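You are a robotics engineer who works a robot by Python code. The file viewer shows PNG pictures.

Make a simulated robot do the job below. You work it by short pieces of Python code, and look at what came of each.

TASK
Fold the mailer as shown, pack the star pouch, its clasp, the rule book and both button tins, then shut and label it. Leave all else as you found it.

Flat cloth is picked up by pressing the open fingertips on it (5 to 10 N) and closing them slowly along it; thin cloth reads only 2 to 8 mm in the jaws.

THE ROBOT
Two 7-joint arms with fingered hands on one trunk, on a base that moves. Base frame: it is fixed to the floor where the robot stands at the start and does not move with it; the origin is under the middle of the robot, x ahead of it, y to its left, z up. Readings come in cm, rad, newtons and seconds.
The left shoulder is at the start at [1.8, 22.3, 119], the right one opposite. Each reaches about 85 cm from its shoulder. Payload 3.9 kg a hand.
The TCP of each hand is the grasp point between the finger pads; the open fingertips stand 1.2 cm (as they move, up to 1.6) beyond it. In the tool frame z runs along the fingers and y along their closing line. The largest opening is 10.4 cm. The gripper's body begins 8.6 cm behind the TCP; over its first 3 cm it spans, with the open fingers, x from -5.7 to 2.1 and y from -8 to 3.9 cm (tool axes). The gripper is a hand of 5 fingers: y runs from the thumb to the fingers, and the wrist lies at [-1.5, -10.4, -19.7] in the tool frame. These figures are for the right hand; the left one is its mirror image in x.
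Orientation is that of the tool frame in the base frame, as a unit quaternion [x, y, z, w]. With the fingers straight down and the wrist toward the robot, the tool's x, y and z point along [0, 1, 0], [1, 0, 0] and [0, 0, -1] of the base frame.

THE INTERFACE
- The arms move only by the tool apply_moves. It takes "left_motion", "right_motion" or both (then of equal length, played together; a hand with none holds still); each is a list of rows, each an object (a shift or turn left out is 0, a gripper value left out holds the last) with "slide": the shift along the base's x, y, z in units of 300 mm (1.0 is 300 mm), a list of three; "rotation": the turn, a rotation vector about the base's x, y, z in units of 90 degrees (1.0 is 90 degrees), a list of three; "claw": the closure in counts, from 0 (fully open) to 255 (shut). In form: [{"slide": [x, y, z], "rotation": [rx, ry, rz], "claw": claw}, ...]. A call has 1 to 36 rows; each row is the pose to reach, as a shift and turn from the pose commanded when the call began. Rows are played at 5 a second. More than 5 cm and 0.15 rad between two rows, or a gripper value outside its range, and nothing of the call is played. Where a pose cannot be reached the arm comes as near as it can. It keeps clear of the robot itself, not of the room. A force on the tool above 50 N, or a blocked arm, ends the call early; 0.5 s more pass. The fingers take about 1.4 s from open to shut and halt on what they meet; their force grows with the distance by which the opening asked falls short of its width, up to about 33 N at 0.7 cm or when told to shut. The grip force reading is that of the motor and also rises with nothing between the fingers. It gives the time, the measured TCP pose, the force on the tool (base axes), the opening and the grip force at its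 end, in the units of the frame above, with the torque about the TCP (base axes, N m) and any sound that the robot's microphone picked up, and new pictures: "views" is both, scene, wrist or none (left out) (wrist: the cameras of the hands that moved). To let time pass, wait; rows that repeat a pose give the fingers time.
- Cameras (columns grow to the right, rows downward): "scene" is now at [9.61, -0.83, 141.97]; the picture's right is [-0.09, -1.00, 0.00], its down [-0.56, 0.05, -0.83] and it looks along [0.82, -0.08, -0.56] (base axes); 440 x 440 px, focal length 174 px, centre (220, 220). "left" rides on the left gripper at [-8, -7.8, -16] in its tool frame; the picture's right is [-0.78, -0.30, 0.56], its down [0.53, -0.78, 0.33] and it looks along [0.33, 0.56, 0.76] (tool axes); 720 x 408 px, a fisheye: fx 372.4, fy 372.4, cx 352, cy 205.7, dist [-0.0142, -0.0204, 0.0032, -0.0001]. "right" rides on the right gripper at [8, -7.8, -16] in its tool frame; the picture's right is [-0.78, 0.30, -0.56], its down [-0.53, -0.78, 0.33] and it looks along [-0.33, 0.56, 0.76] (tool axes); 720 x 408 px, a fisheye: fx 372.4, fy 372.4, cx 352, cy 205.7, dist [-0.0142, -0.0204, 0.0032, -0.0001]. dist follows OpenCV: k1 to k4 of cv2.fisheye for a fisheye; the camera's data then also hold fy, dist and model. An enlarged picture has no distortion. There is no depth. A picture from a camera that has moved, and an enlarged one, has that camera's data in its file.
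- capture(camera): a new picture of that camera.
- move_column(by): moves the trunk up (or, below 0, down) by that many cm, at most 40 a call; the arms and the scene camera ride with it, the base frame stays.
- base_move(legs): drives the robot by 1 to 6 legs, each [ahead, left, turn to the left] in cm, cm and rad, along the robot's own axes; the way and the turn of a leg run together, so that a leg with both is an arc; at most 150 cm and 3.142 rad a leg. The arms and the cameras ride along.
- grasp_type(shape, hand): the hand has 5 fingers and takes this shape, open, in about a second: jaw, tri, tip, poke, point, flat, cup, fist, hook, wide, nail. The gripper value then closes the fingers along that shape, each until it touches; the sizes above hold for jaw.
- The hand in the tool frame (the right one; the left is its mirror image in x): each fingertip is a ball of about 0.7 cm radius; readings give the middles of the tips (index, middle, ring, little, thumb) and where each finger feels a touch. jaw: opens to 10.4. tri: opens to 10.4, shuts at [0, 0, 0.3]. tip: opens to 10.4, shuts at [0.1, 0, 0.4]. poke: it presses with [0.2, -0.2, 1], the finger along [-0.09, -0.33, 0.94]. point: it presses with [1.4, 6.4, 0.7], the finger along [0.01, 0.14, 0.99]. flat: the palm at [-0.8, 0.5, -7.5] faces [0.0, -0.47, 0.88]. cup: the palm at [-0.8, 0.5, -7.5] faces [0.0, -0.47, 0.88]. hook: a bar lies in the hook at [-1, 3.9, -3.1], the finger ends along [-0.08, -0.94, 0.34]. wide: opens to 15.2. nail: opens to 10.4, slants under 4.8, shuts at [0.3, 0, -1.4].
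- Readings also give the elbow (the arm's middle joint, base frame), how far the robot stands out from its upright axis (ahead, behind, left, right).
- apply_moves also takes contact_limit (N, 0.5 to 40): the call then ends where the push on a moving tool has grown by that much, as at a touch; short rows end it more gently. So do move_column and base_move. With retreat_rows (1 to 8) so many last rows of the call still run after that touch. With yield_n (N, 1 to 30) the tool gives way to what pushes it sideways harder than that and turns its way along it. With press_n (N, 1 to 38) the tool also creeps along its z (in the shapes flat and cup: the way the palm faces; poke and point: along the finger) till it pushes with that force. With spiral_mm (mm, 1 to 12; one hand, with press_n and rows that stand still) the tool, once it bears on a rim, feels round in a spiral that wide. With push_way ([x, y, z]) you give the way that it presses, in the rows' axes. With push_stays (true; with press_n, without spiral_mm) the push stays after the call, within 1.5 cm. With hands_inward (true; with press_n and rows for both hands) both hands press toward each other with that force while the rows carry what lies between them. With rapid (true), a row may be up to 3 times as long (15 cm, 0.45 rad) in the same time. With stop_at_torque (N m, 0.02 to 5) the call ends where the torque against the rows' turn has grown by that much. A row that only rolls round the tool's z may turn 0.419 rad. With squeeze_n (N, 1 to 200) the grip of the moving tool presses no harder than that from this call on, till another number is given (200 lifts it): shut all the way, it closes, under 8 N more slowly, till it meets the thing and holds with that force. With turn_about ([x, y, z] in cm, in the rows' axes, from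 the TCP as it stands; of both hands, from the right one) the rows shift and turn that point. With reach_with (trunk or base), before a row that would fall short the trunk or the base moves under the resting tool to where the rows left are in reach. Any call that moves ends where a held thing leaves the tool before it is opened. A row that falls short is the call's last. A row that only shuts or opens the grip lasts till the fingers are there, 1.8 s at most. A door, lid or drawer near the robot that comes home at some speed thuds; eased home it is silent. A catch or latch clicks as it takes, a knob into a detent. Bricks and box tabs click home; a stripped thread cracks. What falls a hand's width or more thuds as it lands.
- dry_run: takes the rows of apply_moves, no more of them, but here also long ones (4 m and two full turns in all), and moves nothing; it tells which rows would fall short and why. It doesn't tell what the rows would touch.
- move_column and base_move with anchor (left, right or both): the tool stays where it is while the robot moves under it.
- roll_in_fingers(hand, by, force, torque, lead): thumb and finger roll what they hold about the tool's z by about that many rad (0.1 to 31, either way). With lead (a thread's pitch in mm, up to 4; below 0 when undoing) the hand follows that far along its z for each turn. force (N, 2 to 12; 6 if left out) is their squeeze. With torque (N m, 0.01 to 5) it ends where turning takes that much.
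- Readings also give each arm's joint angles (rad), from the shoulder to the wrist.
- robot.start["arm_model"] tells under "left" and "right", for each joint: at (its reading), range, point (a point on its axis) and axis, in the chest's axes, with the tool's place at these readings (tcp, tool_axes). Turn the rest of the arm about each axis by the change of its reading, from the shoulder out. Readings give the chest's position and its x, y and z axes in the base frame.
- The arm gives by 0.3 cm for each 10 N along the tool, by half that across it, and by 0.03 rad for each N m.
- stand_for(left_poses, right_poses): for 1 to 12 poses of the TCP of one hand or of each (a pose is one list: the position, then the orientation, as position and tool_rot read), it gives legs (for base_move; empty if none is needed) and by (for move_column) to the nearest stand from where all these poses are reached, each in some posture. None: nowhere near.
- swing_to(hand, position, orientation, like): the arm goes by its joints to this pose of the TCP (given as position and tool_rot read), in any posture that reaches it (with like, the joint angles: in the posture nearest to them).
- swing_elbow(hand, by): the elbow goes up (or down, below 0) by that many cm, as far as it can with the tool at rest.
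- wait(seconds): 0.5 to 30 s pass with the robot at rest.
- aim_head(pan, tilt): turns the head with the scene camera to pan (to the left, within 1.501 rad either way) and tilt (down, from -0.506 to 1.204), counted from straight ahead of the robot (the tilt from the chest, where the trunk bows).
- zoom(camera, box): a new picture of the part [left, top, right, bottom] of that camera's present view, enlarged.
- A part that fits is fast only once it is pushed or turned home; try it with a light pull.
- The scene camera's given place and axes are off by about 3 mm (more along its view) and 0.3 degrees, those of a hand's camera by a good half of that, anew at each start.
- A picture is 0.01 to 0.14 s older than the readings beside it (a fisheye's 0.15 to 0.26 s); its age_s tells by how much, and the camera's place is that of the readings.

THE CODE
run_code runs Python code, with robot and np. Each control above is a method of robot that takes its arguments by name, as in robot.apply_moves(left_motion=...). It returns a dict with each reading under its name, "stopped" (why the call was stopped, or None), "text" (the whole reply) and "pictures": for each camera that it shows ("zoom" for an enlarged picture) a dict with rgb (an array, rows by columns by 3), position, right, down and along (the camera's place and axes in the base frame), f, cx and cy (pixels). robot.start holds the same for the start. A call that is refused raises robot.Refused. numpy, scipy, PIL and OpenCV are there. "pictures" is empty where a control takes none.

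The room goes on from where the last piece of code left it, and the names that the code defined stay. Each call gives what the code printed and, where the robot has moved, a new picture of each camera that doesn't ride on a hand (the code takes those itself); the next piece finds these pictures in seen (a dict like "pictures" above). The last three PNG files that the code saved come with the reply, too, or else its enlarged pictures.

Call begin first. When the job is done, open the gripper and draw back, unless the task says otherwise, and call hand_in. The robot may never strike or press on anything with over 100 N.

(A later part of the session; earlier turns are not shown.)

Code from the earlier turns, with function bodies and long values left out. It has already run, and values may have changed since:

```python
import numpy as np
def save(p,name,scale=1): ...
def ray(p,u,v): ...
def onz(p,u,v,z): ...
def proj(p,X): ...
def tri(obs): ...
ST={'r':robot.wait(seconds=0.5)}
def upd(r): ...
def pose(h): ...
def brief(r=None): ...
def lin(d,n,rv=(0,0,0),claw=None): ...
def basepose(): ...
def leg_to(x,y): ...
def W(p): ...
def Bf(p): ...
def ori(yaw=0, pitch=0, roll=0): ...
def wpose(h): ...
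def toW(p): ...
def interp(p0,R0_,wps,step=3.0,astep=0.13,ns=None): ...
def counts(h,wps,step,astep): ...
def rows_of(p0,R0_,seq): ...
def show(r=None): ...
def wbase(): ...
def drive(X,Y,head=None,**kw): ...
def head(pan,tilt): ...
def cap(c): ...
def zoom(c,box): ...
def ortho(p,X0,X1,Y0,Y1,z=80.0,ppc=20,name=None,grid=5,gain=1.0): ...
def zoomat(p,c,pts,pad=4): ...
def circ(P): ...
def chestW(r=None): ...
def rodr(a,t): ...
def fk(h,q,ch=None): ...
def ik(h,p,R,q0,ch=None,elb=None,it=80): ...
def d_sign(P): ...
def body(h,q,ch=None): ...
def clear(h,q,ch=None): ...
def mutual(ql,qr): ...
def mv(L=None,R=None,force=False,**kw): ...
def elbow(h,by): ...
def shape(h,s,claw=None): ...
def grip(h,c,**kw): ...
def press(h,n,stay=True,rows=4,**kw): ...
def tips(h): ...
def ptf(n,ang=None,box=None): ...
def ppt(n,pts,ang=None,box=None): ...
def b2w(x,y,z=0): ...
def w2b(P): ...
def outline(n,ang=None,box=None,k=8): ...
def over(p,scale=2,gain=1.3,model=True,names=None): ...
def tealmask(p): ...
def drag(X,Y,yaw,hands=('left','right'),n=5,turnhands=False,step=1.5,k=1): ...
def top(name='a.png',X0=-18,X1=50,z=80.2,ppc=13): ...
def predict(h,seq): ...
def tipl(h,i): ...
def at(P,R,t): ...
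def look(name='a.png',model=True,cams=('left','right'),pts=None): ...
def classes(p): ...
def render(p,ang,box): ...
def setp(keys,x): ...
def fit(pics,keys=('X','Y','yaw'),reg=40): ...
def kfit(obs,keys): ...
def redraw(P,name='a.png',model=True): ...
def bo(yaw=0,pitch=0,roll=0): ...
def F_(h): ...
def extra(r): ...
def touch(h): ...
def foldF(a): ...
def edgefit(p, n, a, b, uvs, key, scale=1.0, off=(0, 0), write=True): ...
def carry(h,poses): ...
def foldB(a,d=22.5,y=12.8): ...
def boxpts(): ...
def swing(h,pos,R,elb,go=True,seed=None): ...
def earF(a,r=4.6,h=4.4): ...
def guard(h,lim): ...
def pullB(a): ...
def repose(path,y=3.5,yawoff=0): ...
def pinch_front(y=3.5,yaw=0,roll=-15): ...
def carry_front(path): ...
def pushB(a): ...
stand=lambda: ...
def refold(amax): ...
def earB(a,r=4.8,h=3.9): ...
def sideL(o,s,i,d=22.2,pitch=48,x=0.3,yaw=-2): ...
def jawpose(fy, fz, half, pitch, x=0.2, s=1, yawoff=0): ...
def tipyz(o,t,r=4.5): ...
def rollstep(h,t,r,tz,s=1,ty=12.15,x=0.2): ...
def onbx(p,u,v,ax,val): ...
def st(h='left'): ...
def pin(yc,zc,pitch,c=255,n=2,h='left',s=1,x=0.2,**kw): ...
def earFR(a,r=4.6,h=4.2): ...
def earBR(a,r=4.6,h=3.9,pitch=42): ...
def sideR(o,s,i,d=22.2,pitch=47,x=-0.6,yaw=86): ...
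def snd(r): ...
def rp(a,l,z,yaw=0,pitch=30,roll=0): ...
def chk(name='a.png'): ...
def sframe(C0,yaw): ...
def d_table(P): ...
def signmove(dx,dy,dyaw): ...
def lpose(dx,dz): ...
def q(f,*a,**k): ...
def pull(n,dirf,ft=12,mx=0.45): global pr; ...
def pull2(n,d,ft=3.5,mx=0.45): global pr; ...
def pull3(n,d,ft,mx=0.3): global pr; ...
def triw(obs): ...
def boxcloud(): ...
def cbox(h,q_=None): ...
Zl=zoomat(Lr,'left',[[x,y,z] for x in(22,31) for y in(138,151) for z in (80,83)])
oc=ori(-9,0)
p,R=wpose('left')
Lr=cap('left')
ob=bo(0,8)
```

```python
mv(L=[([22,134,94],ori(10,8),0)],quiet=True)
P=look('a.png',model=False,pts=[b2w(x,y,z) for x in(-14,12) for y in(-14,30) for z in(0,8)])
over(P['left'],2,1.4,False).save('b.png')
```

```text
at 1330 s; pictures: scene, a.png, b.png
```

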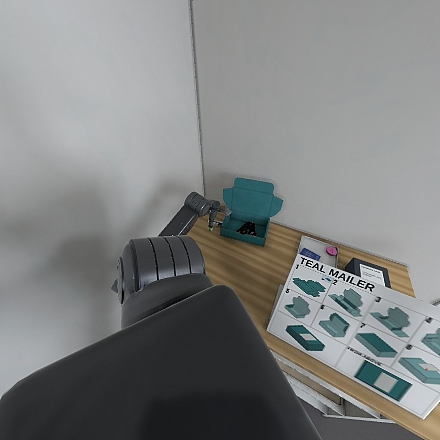

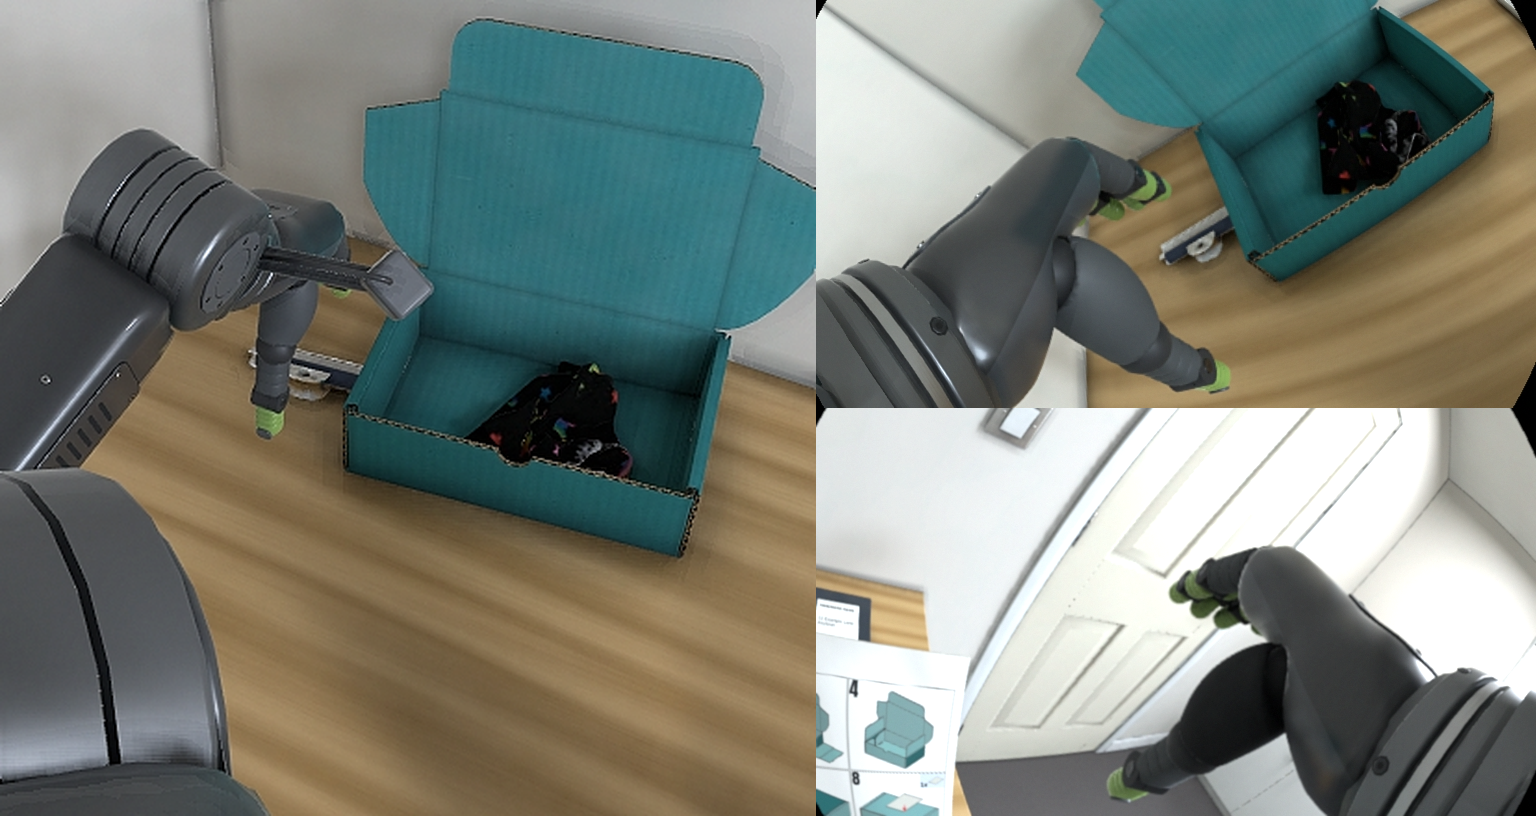

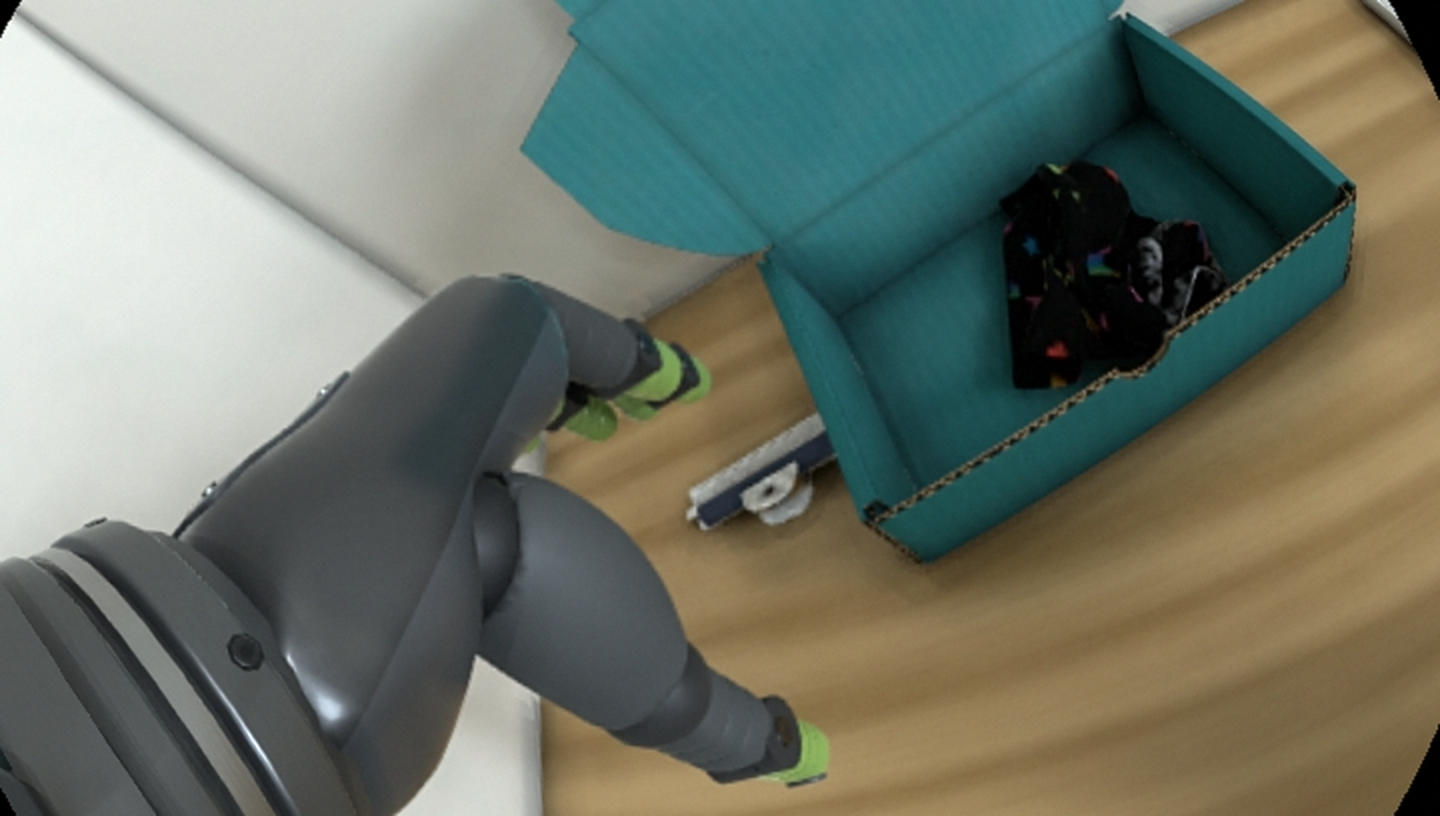

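```python
mv(L=[([27,141,90],ori(5,3),0)],quiet=True)
Lr=cap('left')
Zl=zoomat(Lr,'left',[[x,y,z] for x in(28,39) for y in(133,147) for z in (80,83)])
ortho(Zl,24,42,130,150,z=80.5,ppc=50,name='b.png',grid=2,gain=1.3)
```

```text
at 1334 s; pictures: scene, b.png
```

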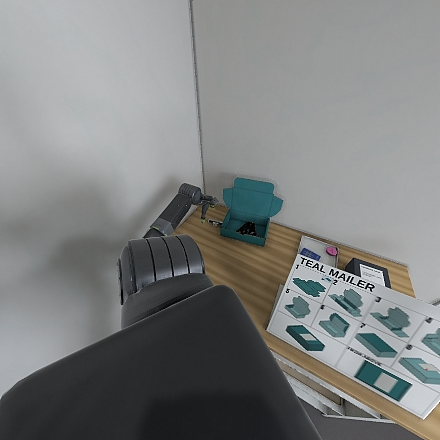

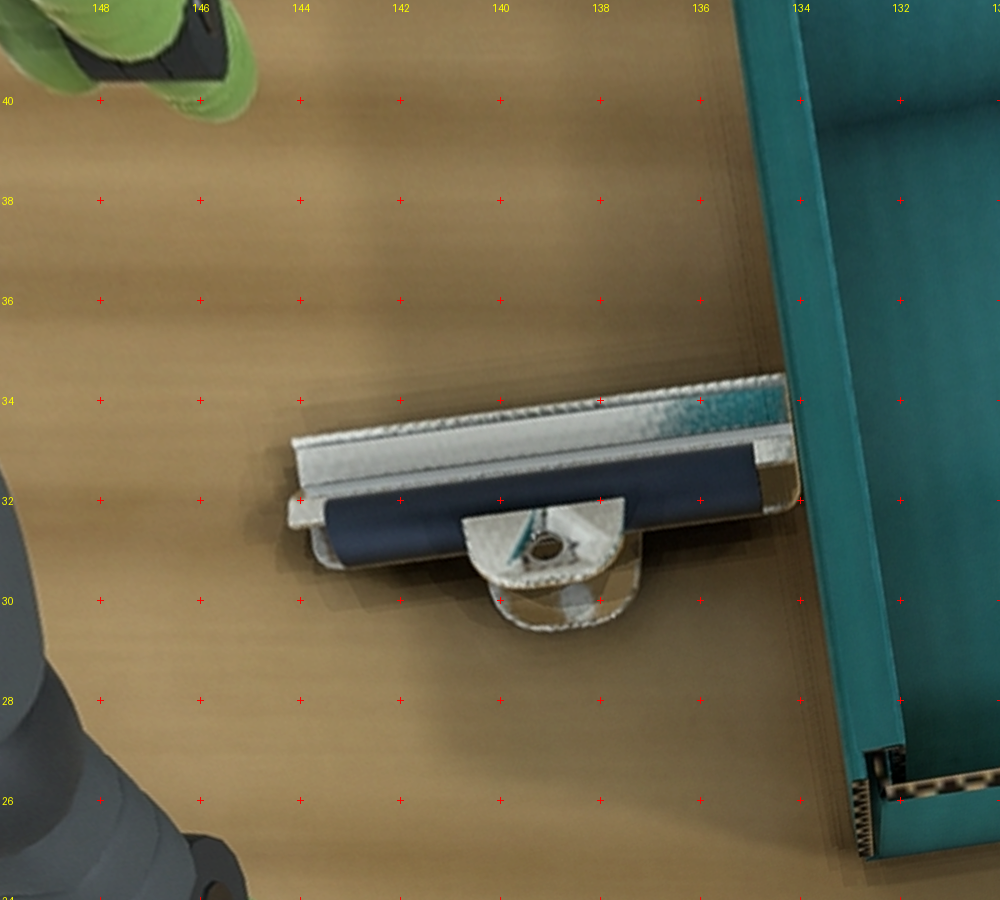

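```python
oc=ori(7.5,-3)
mv(L=[([31.5,138.9,86],oc,85)],step=1.5,quiet=True)
mv(L=[([31.5,138.9,81.2],oc)],step=0.8,contact_limit=3,quiet=True)
p,R=wpose('left')
mv(L=[(p+[0,0,0.001*i],R,c) for i,c in enumerate((105,125,145,165,185,205,225,225))],squeeze_n=5); print(touch('left'),np.round(tips('left'),1))
z=p[2]+0.15
mv(L=[([30,139.6,z],oc),([18,138.5,z],ori(12,-3)),([13,132,z],ori(18,-3)),([12,125,z],ori(20,-3))],step=1.2); print(touch('left'))
Lr=cap('left'); over(Lr,2,1.4,False).save('a.png')
```

```text
L [ 31.54 138.81  81.38] ypr [ 7. -3.  0.] F [0.8 0.2 3.2] gap 3.58 g 5.4 elb [ -8. 136. 104.]
R [ -5.01  53.25 119.94] ypr [-36.  33.  -0.] F [ 0.6 -0.5  0.7] gap 10.12 g 0.1 elb [-37.  59. 105.]
['left_touch: [[-0.6, 2.24, 0.79], [1.02, 2.36, 0.82], -, -, [-0.06, -2.02, -0.06]]'] [[ 34.1 138.5  80.9]
 [ 34.  140.2  81. ]
 [ 33.3 141.8  81.2]
 [ 33.4 143.4  82.4]
 [ 29.3 138.5  81.2]]
L [ 11.89 125.08  81.47] ypr [20. -3.  0.] F [0.8 2.3 4.3] gap 3.4 g 4.5 elb [-27. 130.  97.]
R [ -5.12  53.3  119.97] ypr [-36.  33.   0.] F [-0.3  0.4  0.4] gap 10.12 g 0.2 elb [-37.  59. 105.]
['left_touch: [[-0.77, 2.45, 1.1], [0.92, 2.34, 1.1], -, -, [0.05, -1.81, -0.01]]']
at 1348 s; pictures: scene, a.png
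```

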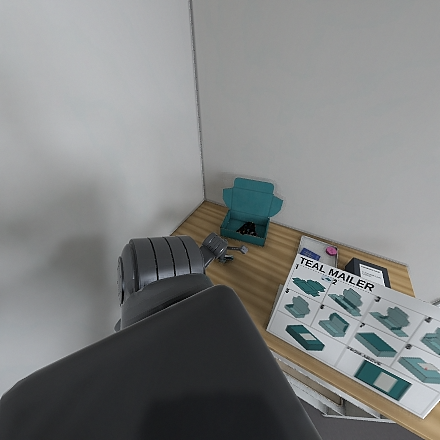

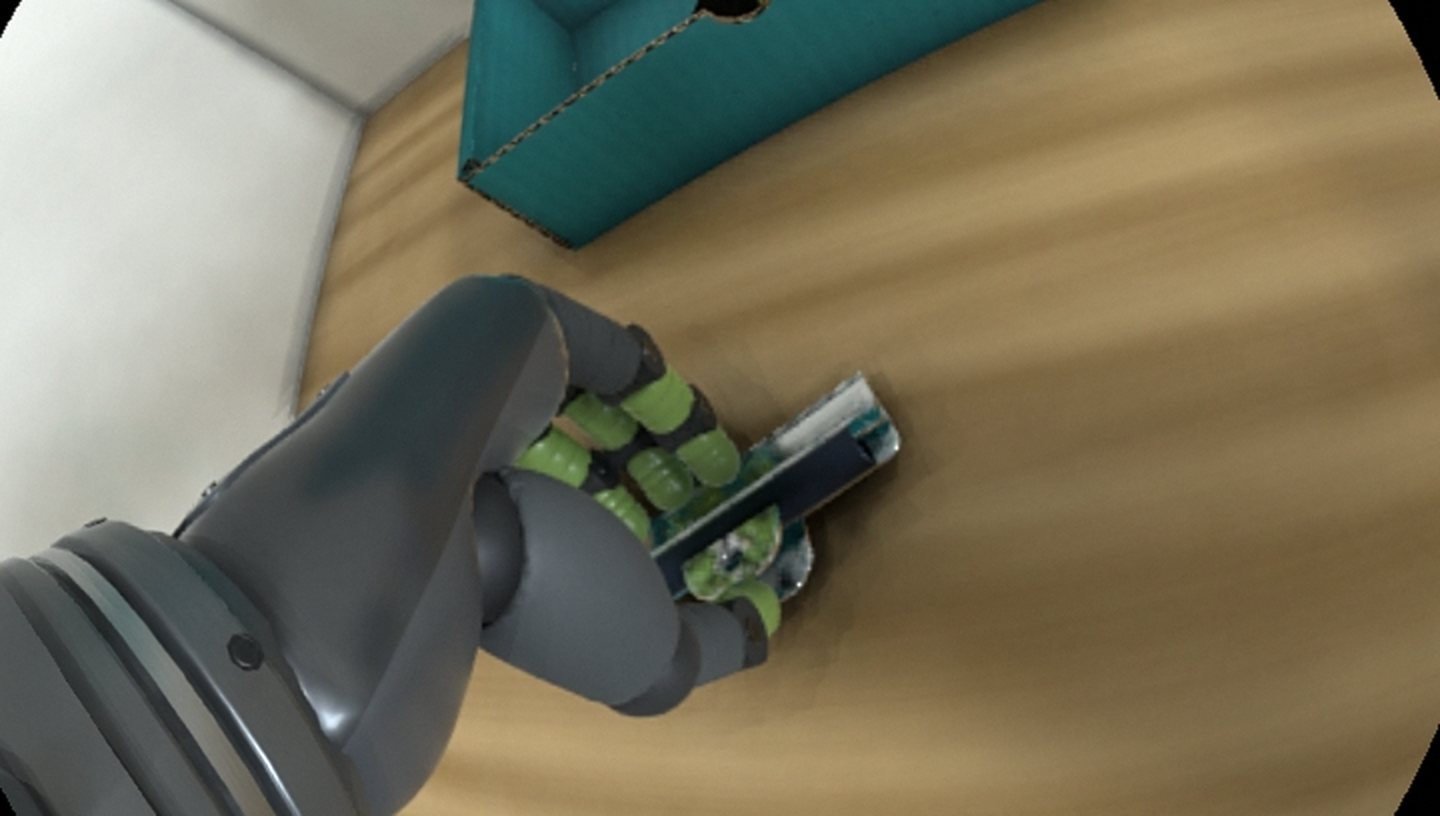

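```python
p,R=wpose('left')
mv(L=[(p+[0,0,0.001*i],R,c) for i,c in enumerate((150,120,90,60,60))],quiet=True)
mv(L=[(p+[0,0,6],R,0),([12.7,125.4,90],ori(-25,0)),([12.7,125.4,88],ori(-70,0))],step=2,quiet=True)
shape('left','wide'); show(); print(ST['r']['left_joint angles'],cbox('left'))
Lr=cap('left')
Zl=zoomat(Lr,'left',[[x,y,z] for x in(7,18) for y in(118,133) for z in (80,83)])
ortho(Zl,4,22,116,136,z=80.8,ppc=50,name='b.png',grid=2,gain=1.3)
```

```text
L [ 12.7  125.48  87.9 ] ypr [-70.  -0.  -0.] F [0.3 0.8 0.8] gap 14.91 g 0.1 elb [-19. 144. 108.]
R [ -5.04  53.37 119.94] ypr [-36.  33.  -0.] F [ 0.6 -0.2 -0.4] gap 10.12 g 0.1 elb [-37.  59. 105.]
[-0.646, 0.766, 0.7, 1.803, 1.473, -1.215, -0.988] (11.6, 'hand')
at 1357 s; pictures: scene, b.png
```

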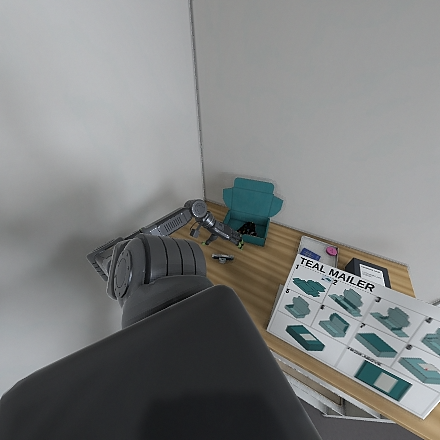

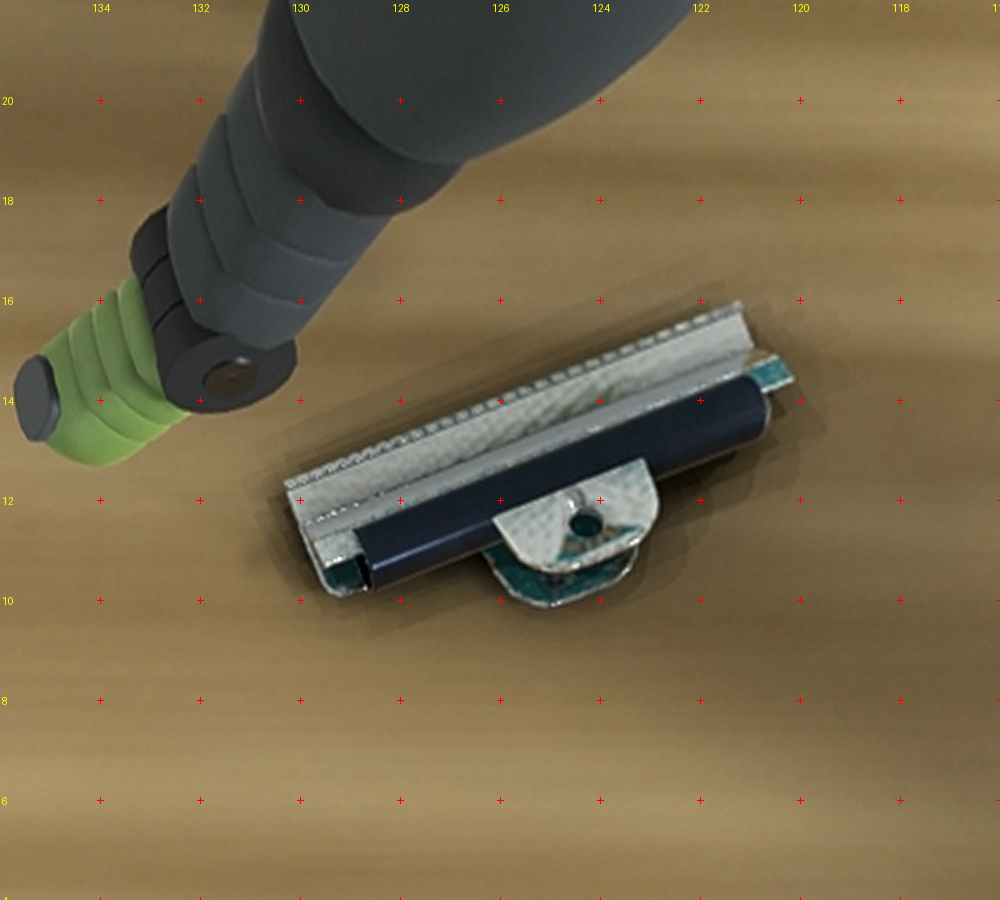

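```python
oc=ori(-68.5,-1)
mv(L=[([12.7,125.3,85],oc,45)],step=1.5,quiet=True); print(ST['r']['left_finger_gap'],ST['r']['left_fingertips'])
mv(L=[([12.7,125.3,81.2],oc)],step=0.8,contact_limit=3,quiet=True)
p,R=wpose('left')
mv(L=[(p+[0,0,0.001*i],R,c) for i,c in enumerate((55,65,75,85,95,110,125,140,140,140))],squeeze_n=15); print(touch('left'),np.round(tips('left'),1))
mv(L=[(p+[0,0,2.5],R)],step=0.8)
r=upd(robot.wait(seconds=2)); print(touch('left'),r['left_finger_gap'],F_('left'))
Lr=cap('left'); over(Lr,2,1.4,False).save('a.png')
```

```text
13.23 [[-0.62, 7.07, -0.44], [1.03, 7.1, -0.39], [2.86, 6.98, -0.63], [4.3, 6.65, -2.65], [-0.07, -7.39, -0.71]]
L [ 12.64 125.36  81.26] ypr [-68.  -1.   0.] F [-0.8  0.1  2.1] gap 9.73 g 15.3 elb [-19. 142. 106.]
R [ -5.05  53.39 119.94] ypr [-36.  33.  -0.] F [ 0.9 -0.8  0.4] gap 10.12 g 0.0 elb [-37.  59. 105.]
['left_touch: [[-0.74, 4.82, 0.12], [0.94, 5.55, 0.51], -, -, [0.04, -4.39, 0.19]]'] [[ 14.  120.2  80.8]
 [ 16.  120.2  80.9]
 [ 17.1 121.5  81.2]
 [ 18.3 122.5  82.7]
 [ 10.8 130.   81. ]]
L [ 12.62 125.52  83.67] ypr [-68.  -1.   0.] F [0.9 0.1 0.3] gap 9.49 g 14.8 elb [-19. 143. 107.]
R [ -5.04  53.37 119.94] ypr [-36.  33.  -0.] F [-0.4  0.4 -0.3] gap 10.12 g 0.1 elb [-37.  59. 105.]
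[] 6.86 [ 0.6  0.2 -0.3]
at 1366 s; pictures: scene, a.png
```

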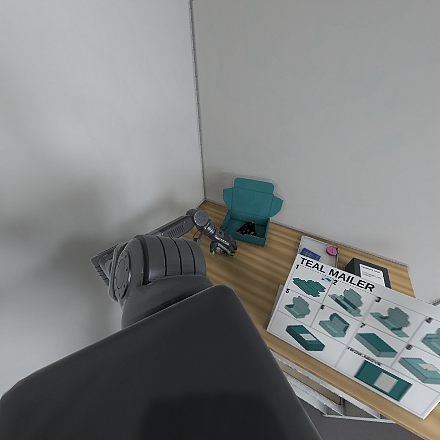

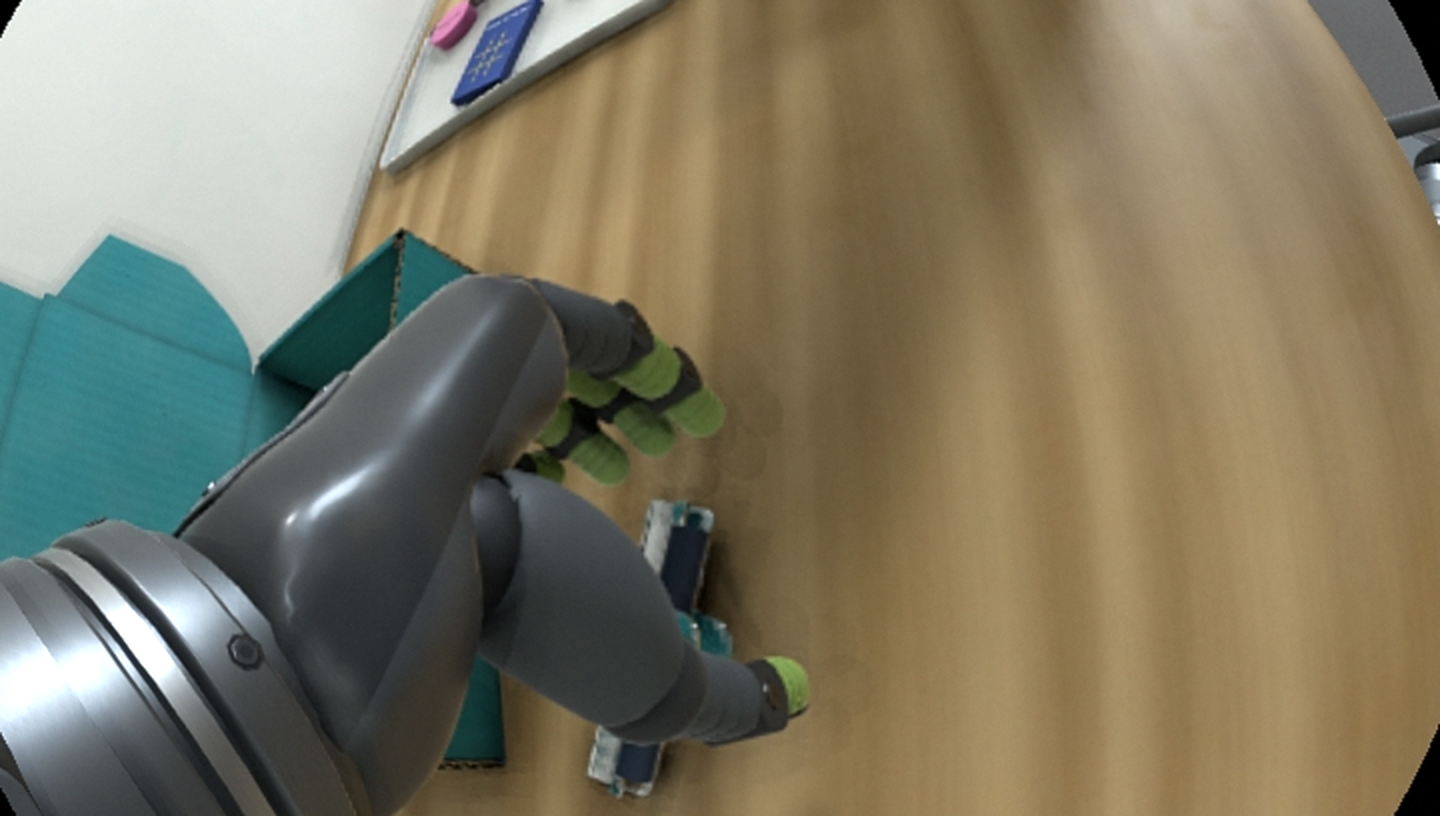

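```python
mv(L=[([13,126,88],ori(-70,0))],step=2,quiet=True)
shape('left','tip'); print(ST['r']['left_fingertips'])
grip('left',130); print(ST['r']['left_fingertips'])
Lr=cap('left')
Zl=zoomat(Lr,'left',[[x,y,z] for x in(9,22) for y in(118,133) for z in (80,83)]); over(Zl,1.4,1.3,False).save('a.png')
ortho(Zl,6,24,116,136,z=80.8,ppc=50,name='b.png',grid=2,gain=1.3); print(Zl['position'])
S=cap('scene'); Zs=zoomat(S,'scene',[[x,y,z] for x in(9,22) for y in(118,133) for z in (80,83)]); over(Zs,2,1.3,False).save('c.png')
```

```text
> stopped in row 2 (left hand): the held thing left the tool; the commanded pose is now the measured one
[[-0.04, 5.71, 0.32], [0.94, -0.3, -4.3], [2.5, -0.66, -5.4], [3.63, -0.98, -5.73], [-0.03, -5.94, 0.27]]
left gap 4.97 g 0.2
[[-0.02, 3.19, 0.36], [0.89, -0.41, -4.68], [2.54, -0.66, -5.45], [3.55, -0.8, -6.16], [-0.01, -3.29, 0.3]]
[  2.36 129.39  99.89]
at 1370 s; pictures: scene, a.png, b.png, c.png
```

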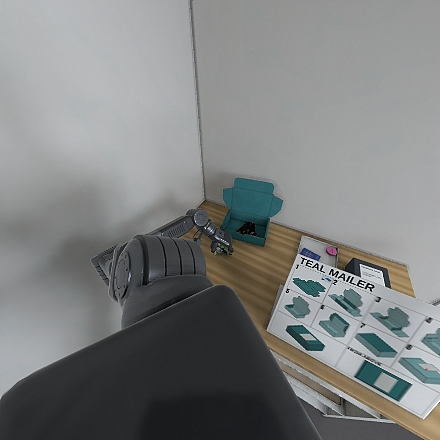

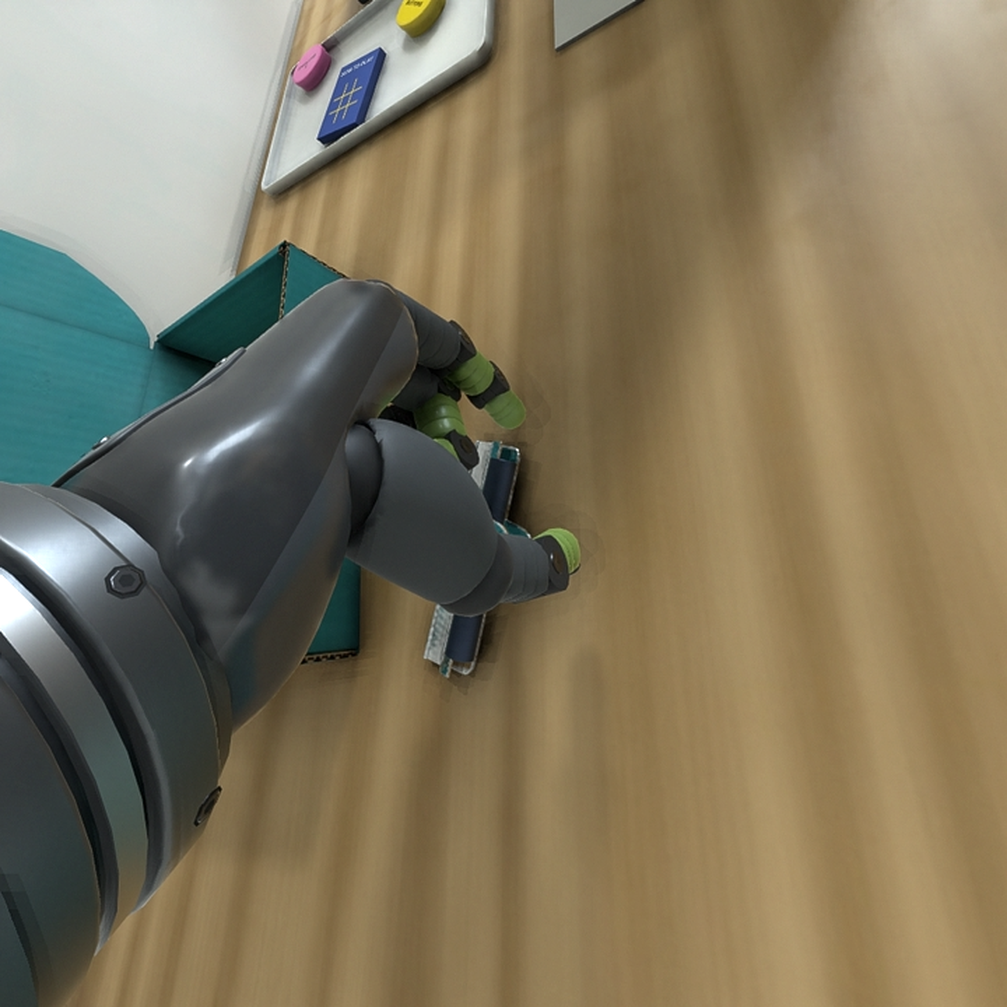

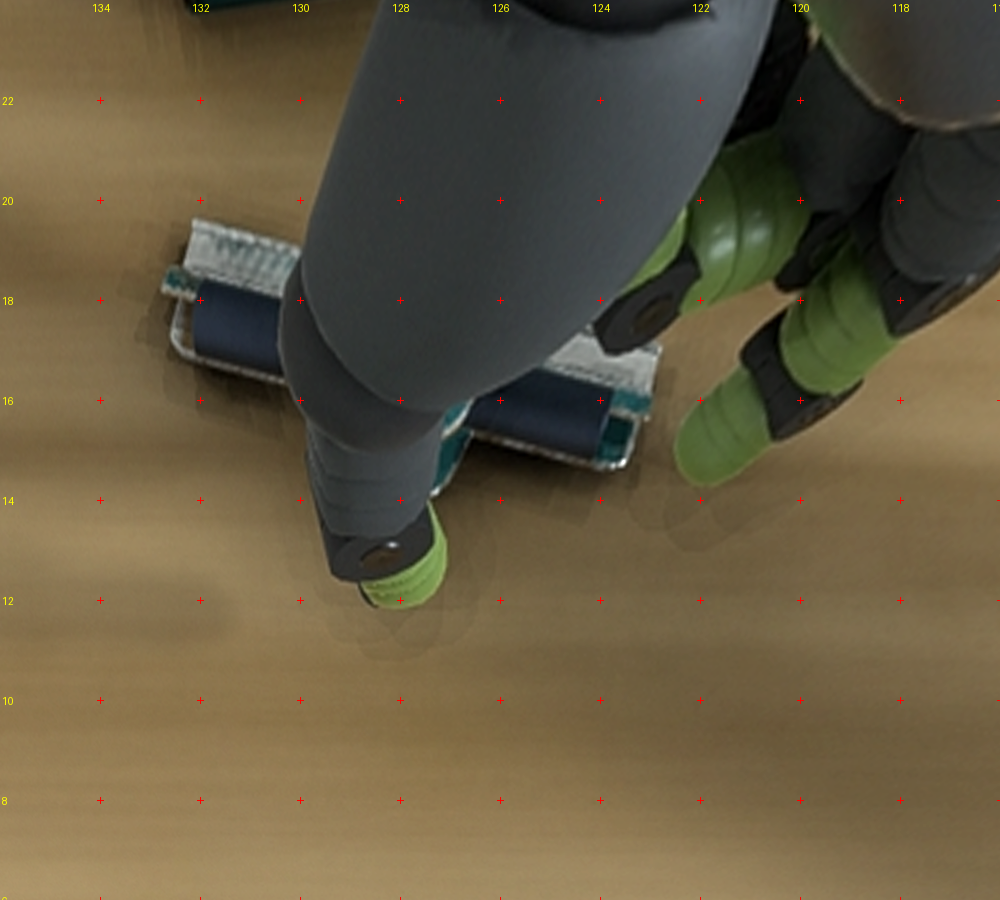

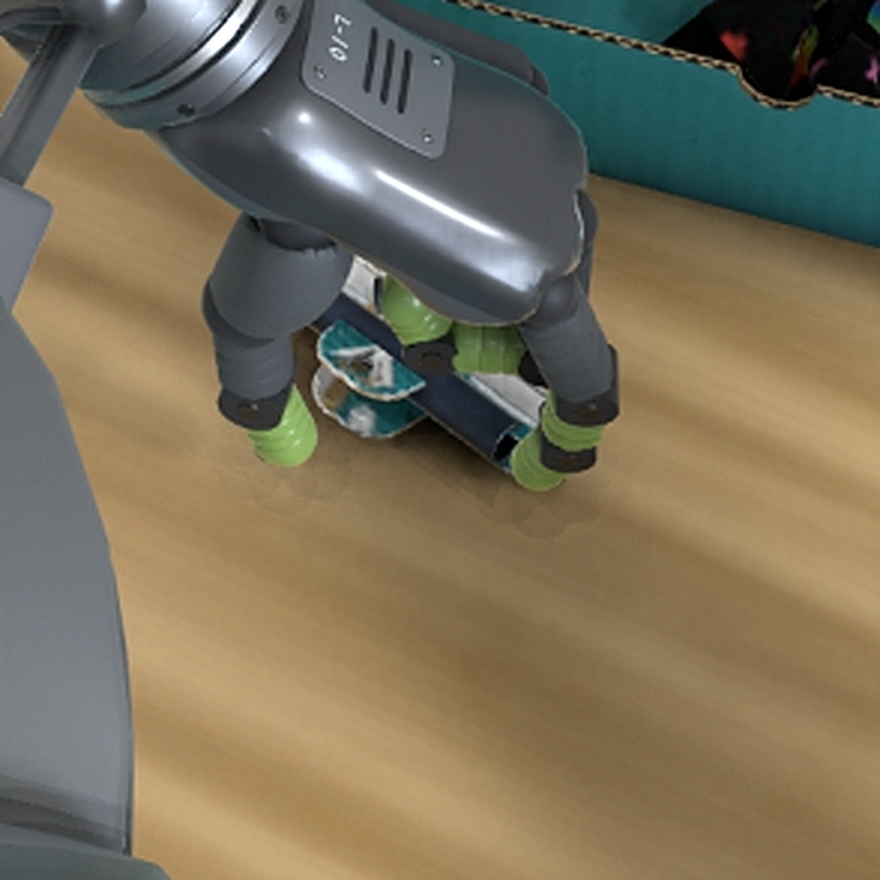

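```python
mv(L=[([13,126,88],ori(-70,0)),([14,128,88],ori(-15,0))],step=2,quiet=True)
shape('left','nail')
for c in (100,130,150,170,190):
    r=q(grip,'left',c); t=np.array(r['left_fingertips']); print(c,r['left_finger_gap'],t[0],t[4])
q(grip,'left',0)
Lr=cap('left')
Zl=zoomat(Lr,'left',[[x,y,z] for x in(11,22) for y in(121,135) for z in (80,83)]); over(Zl,1.4,1.3,False).save('a.png')
ortho(Zl,8,26,118,138,z=80.5,ppc=50,name='b.png',grid=2,gain=1.3); print(Zl['position'])
```

```text
100 6.34 [ 0.04  3.88 -0.12] [ 0.11 -3.88 -0.32]
130 5.03 [-0.04  3.34 -1.24] [-0.01 -3.31 -1.26]
150 4.34 [-0.1   2.75 -1.41] [-0.09 -2.92 -1.46]
170 3.43 [-0.07  2.35 -1.44] [-0.24 -2.34 -1.61]
190 2.63 [-0.24  2.02 -1.45] [-0.22 -2.09 -1.51]
[  4.53 122.24 104.06]
at 1384 s; pictures: scene, a.png, b.png
```

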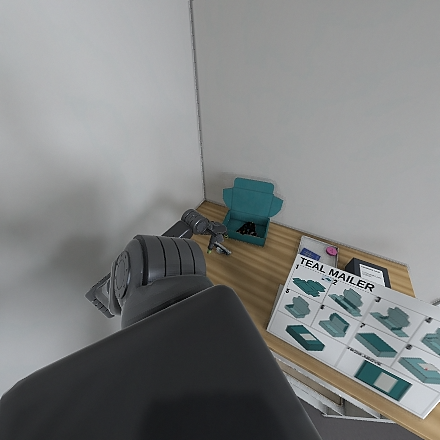

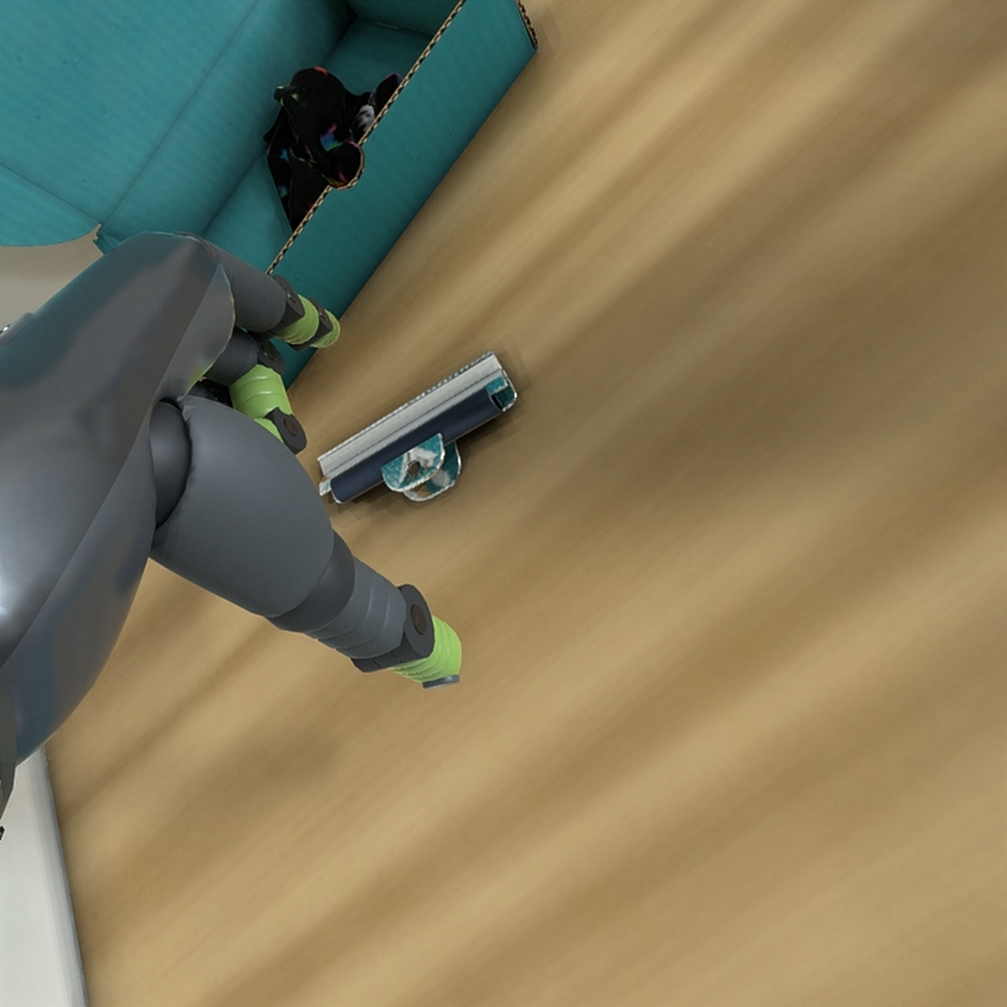

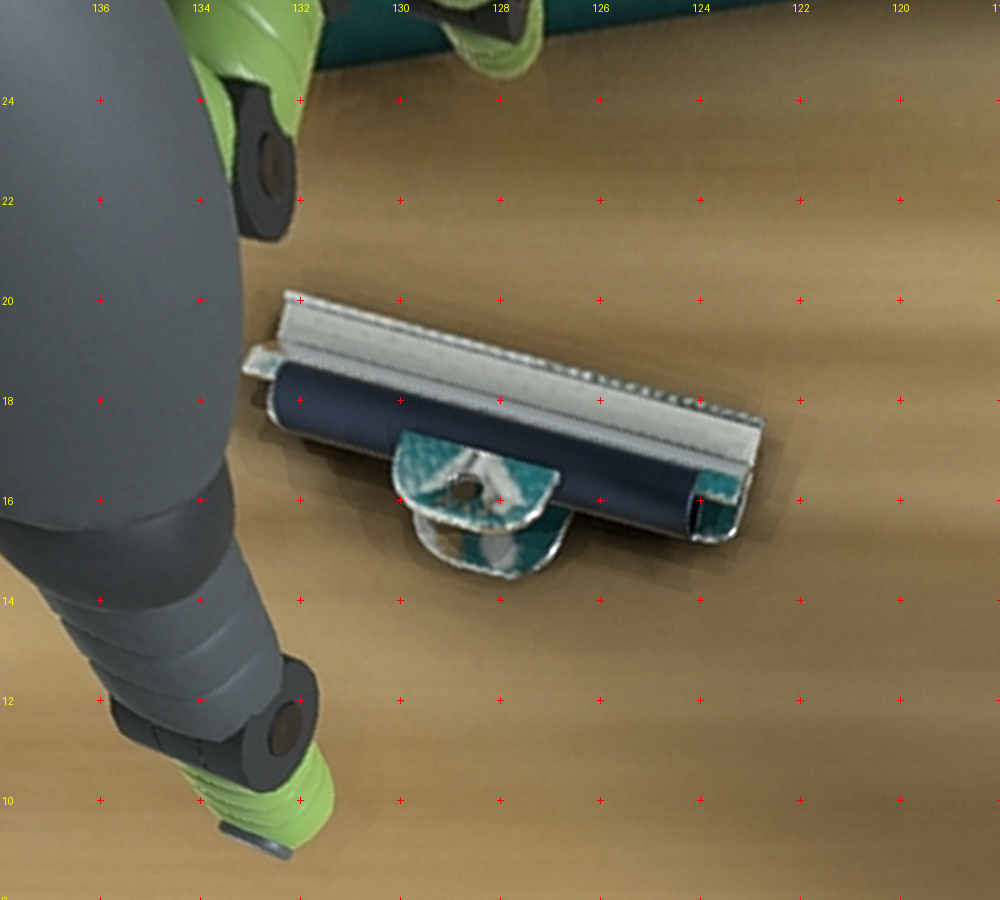

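```python
oc=ori(-15.3,0)
mv(L=[([16.7,127.95,83],oc,128)],step=1.5,quiet=True)
mv(L=[([16.7,127.95,79.2],oc)],step=0.6,contact_limit=2.5); print(np.round(tips('left')[[0,4]],1),touch('left'))
r=upd(robot.apply_moves(left_motion=[{}]*4,press_n=3)); 
r=upd(robot.apply_moves(left_motion=[{'claw':255}]*2,press_n=3,squeeze_n=5)); show(r); print(np.round(tips('left')[[0,4]],1),touch('left'),r['left_fingertips'])
p,R=wpose('left')
mv(L=[(p+[0,0,1.6],R)],step=0.8,quiet=True)
for i in range(3):
    r=upd(robot.wait(seconds=1.5)); print(touch('left'),r['left_finger_gap'],r['left_gripper_force'],F_('left'))
Lr=cap('left'); over(Lr,2,1.4,False).save('a.png')
S=cap('scene'); Zs=zoomat(S,'scene',[[x,y,z] for x in(11,22) for y in(121,135) for z in (80,84)]); over(Zs,2,1.3,False).save('c.png')
```

```text
L [ 16.49 127.97  79.75] ypr [-16.  -0.   0.] F [-0.4 -0.4  0.4] gap 5.2 g 0.1 elb [-23. 137. 101.]
R [ -5.03  53.38 119.93] ypr [-36.  33.  -0.] F [-0.5 -0.2 -0.5] gap 10.12 g 0.1 elb [-37.  59. 105.]
  > stopped in row 7 (left hand): the force on the tool changed by as much as was asked; the commanded pose now lies on the row's line, as far along as the tool got
[[ 19.7 127.   80.8]
 [ 13.2 128.9  81. ]] []
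L [ 16.58 127.88  79.68] ypr [-16.   0.  -0.] F [-0.2  0.8  1.3] gap 3.96 g 4.8 elb [-23. 137. 101.]
R [ -5.12  53.27 119.87] ypr [-36.  33.   0.] F [-0.3 -0.3 -0.8] gap 10.12 g 0.0 elb [-37.  59. 105.]
[[ 19.1 127.   80.9]
 [ 13.8 128.4  81.1]] ['left_touch: [[0.03, 2.24, -0.85], -, -, -, [0.21, -2.18, -0.59]]'] [[-0.2, 2.64, -1.23], [0.79, -0.41, -4.75], [2.52, -0.73, -5.44], [3.62, -0.84, -6.2], [-0.23, -2.78, -1.45]]
['left_touch: [[0.23, 2.2, -0.77], -, -, -, [0.23, -2.18, -0.7]]'] 3.75 5.2 [-0.3  0.1 -0.1]
['left_touch: [[0.21, 2.24, -0.8], -, -, -, [0.18, -2.18, -0.7]]'] 3.75 4.9 [-0.5  0.8 -0.4]
['left_touch: [[0.2, 2.23, -0.77], -, -, -, [0.11, -2.27, -0.69]]'] 3.75 5.2 [-0.5  0.7 -0.2]
at 1397 s; pictures: scene, a.png, c.png
```

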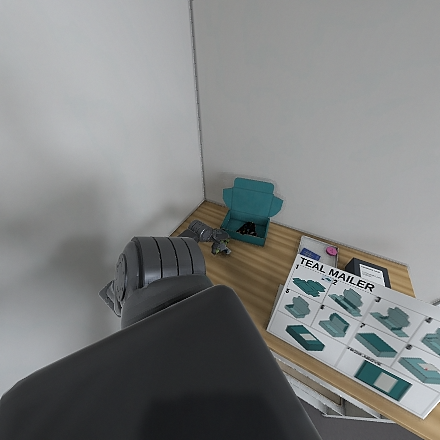

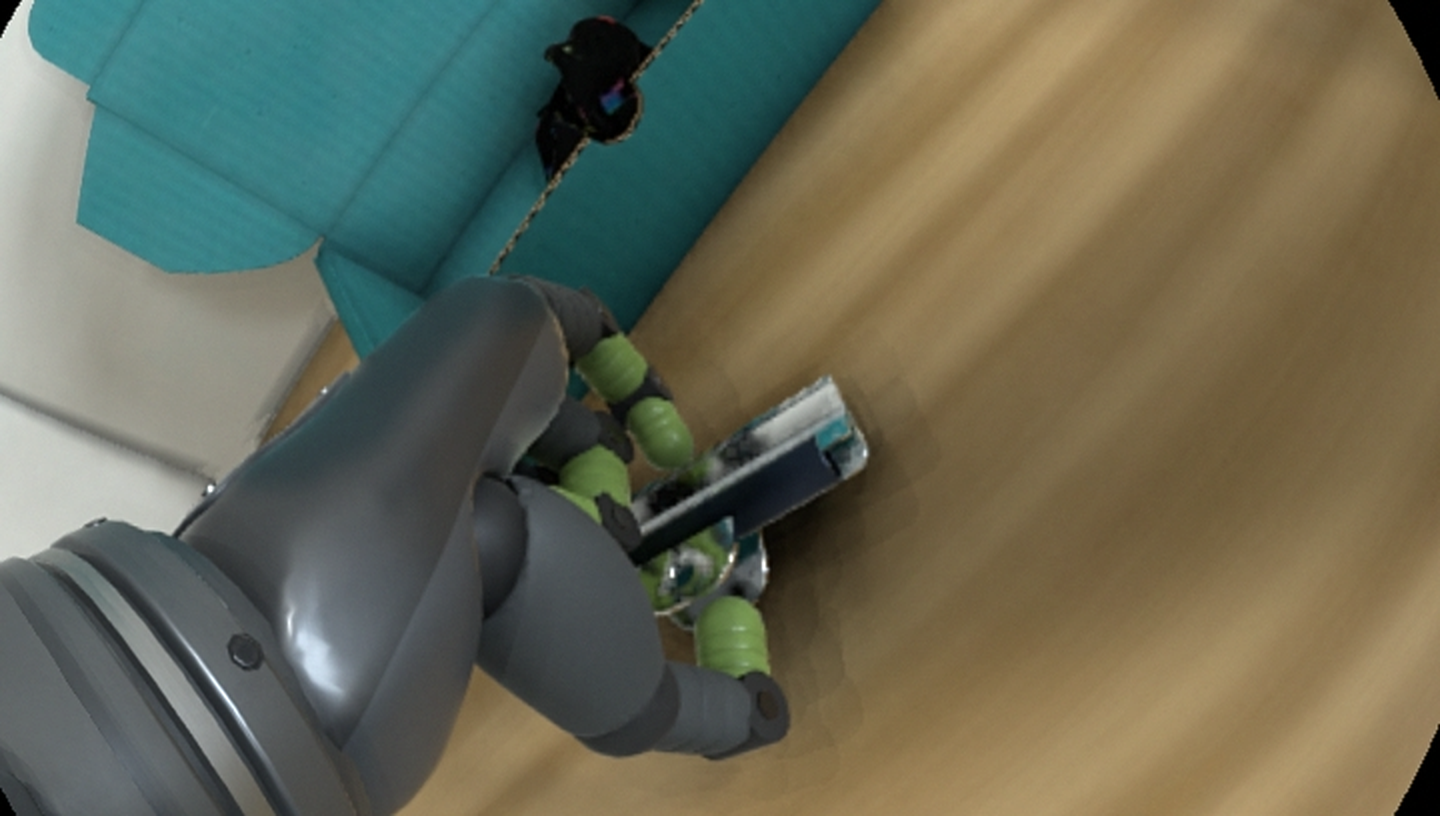

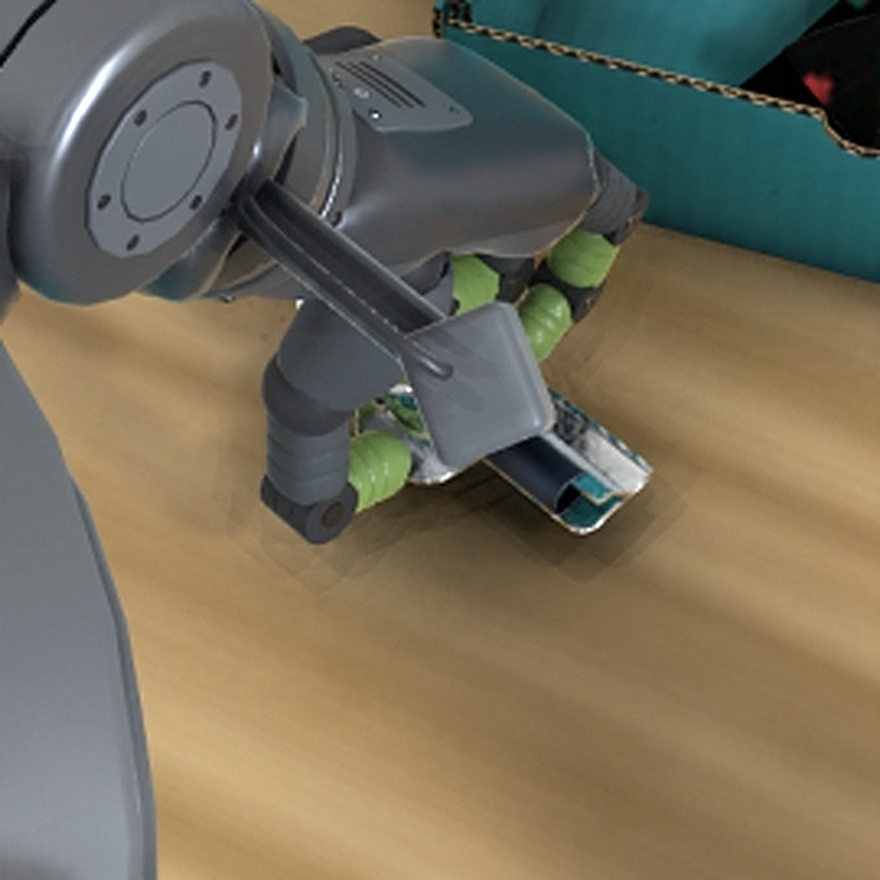

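```python
ob=bo(0,0)
r=mv(L=[([16.6,127.9,84],ori(-10,0)),([20,127,88.2],ori(0,0)),(b2w(0.2,4.0,8.1),ob)],step=1.6,astep=0.06); print(touch('left'))
assert not r['stopped'] and ST['r']['left_finger_gap']>3
mv(L=[(b2w(0.2,4.0,0.1),ob)],step=0.8,contact_limit=2.5); print(w2b(wpose('left')[0]),touch('left'))
P=look('a.png',model=False,pts=[b2w(x,y,z) for x in(-10,10) for y in(-14,14) for z in(0,8)])
```

```text
L [ 31.52 126.57  88.23] ypr [ 7. -0.  0.] F [ 1.2 -0.4  0.1] gap 2.37 g 0.0 elb [ -8. 132. 101.]
R [ -5.17  53.33 119.9 ] ypr [-36.  33.   0.] F [ 0.5  0.2 -0.6] gap 10.12 g 0.0 elb [-37.  59. 105.]
  > stopped in row 15 (left hand): the held thing left the tool; the commanded pose is now the measured one
[]
Traceback (most recent call last):
  File "code207", line 3, in <module>
    assert not r['stopped'] and ST['r']['left_finger_gap']>3
           ^^^^^^^^^^^^^^^^^^^^^^^^^^^^^^^^^^^^^^^^^^^^^^^^^
AssertionError
at 1401 s; pictures: scene
```

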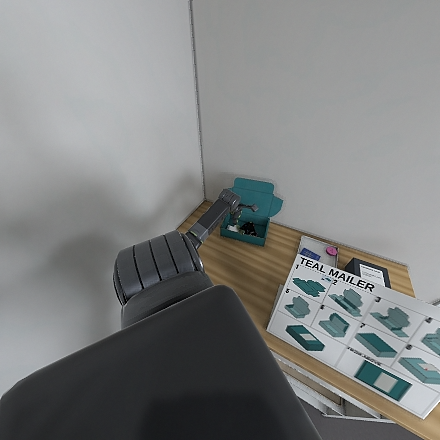

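```python
mv(L=[([29,128,94],ori(7,5),0),([22,130,96],ori(5,8),0)],quiet=True)
P=look('a.png',model=True,pts=[b2w(x,y,z) for x in(-10,10) for y in(-14,14) for z in(0,8)])
Zl=zoomat(P['left'],'left',[b2w(x,y,z) for x in(-8,8) for y in(-11,11) for z in(0,6)]); over(Zl,1.5,1.6,False).save('b.png')
```

```text
at 1405 s; pictures: scene, a.png, b.png
```

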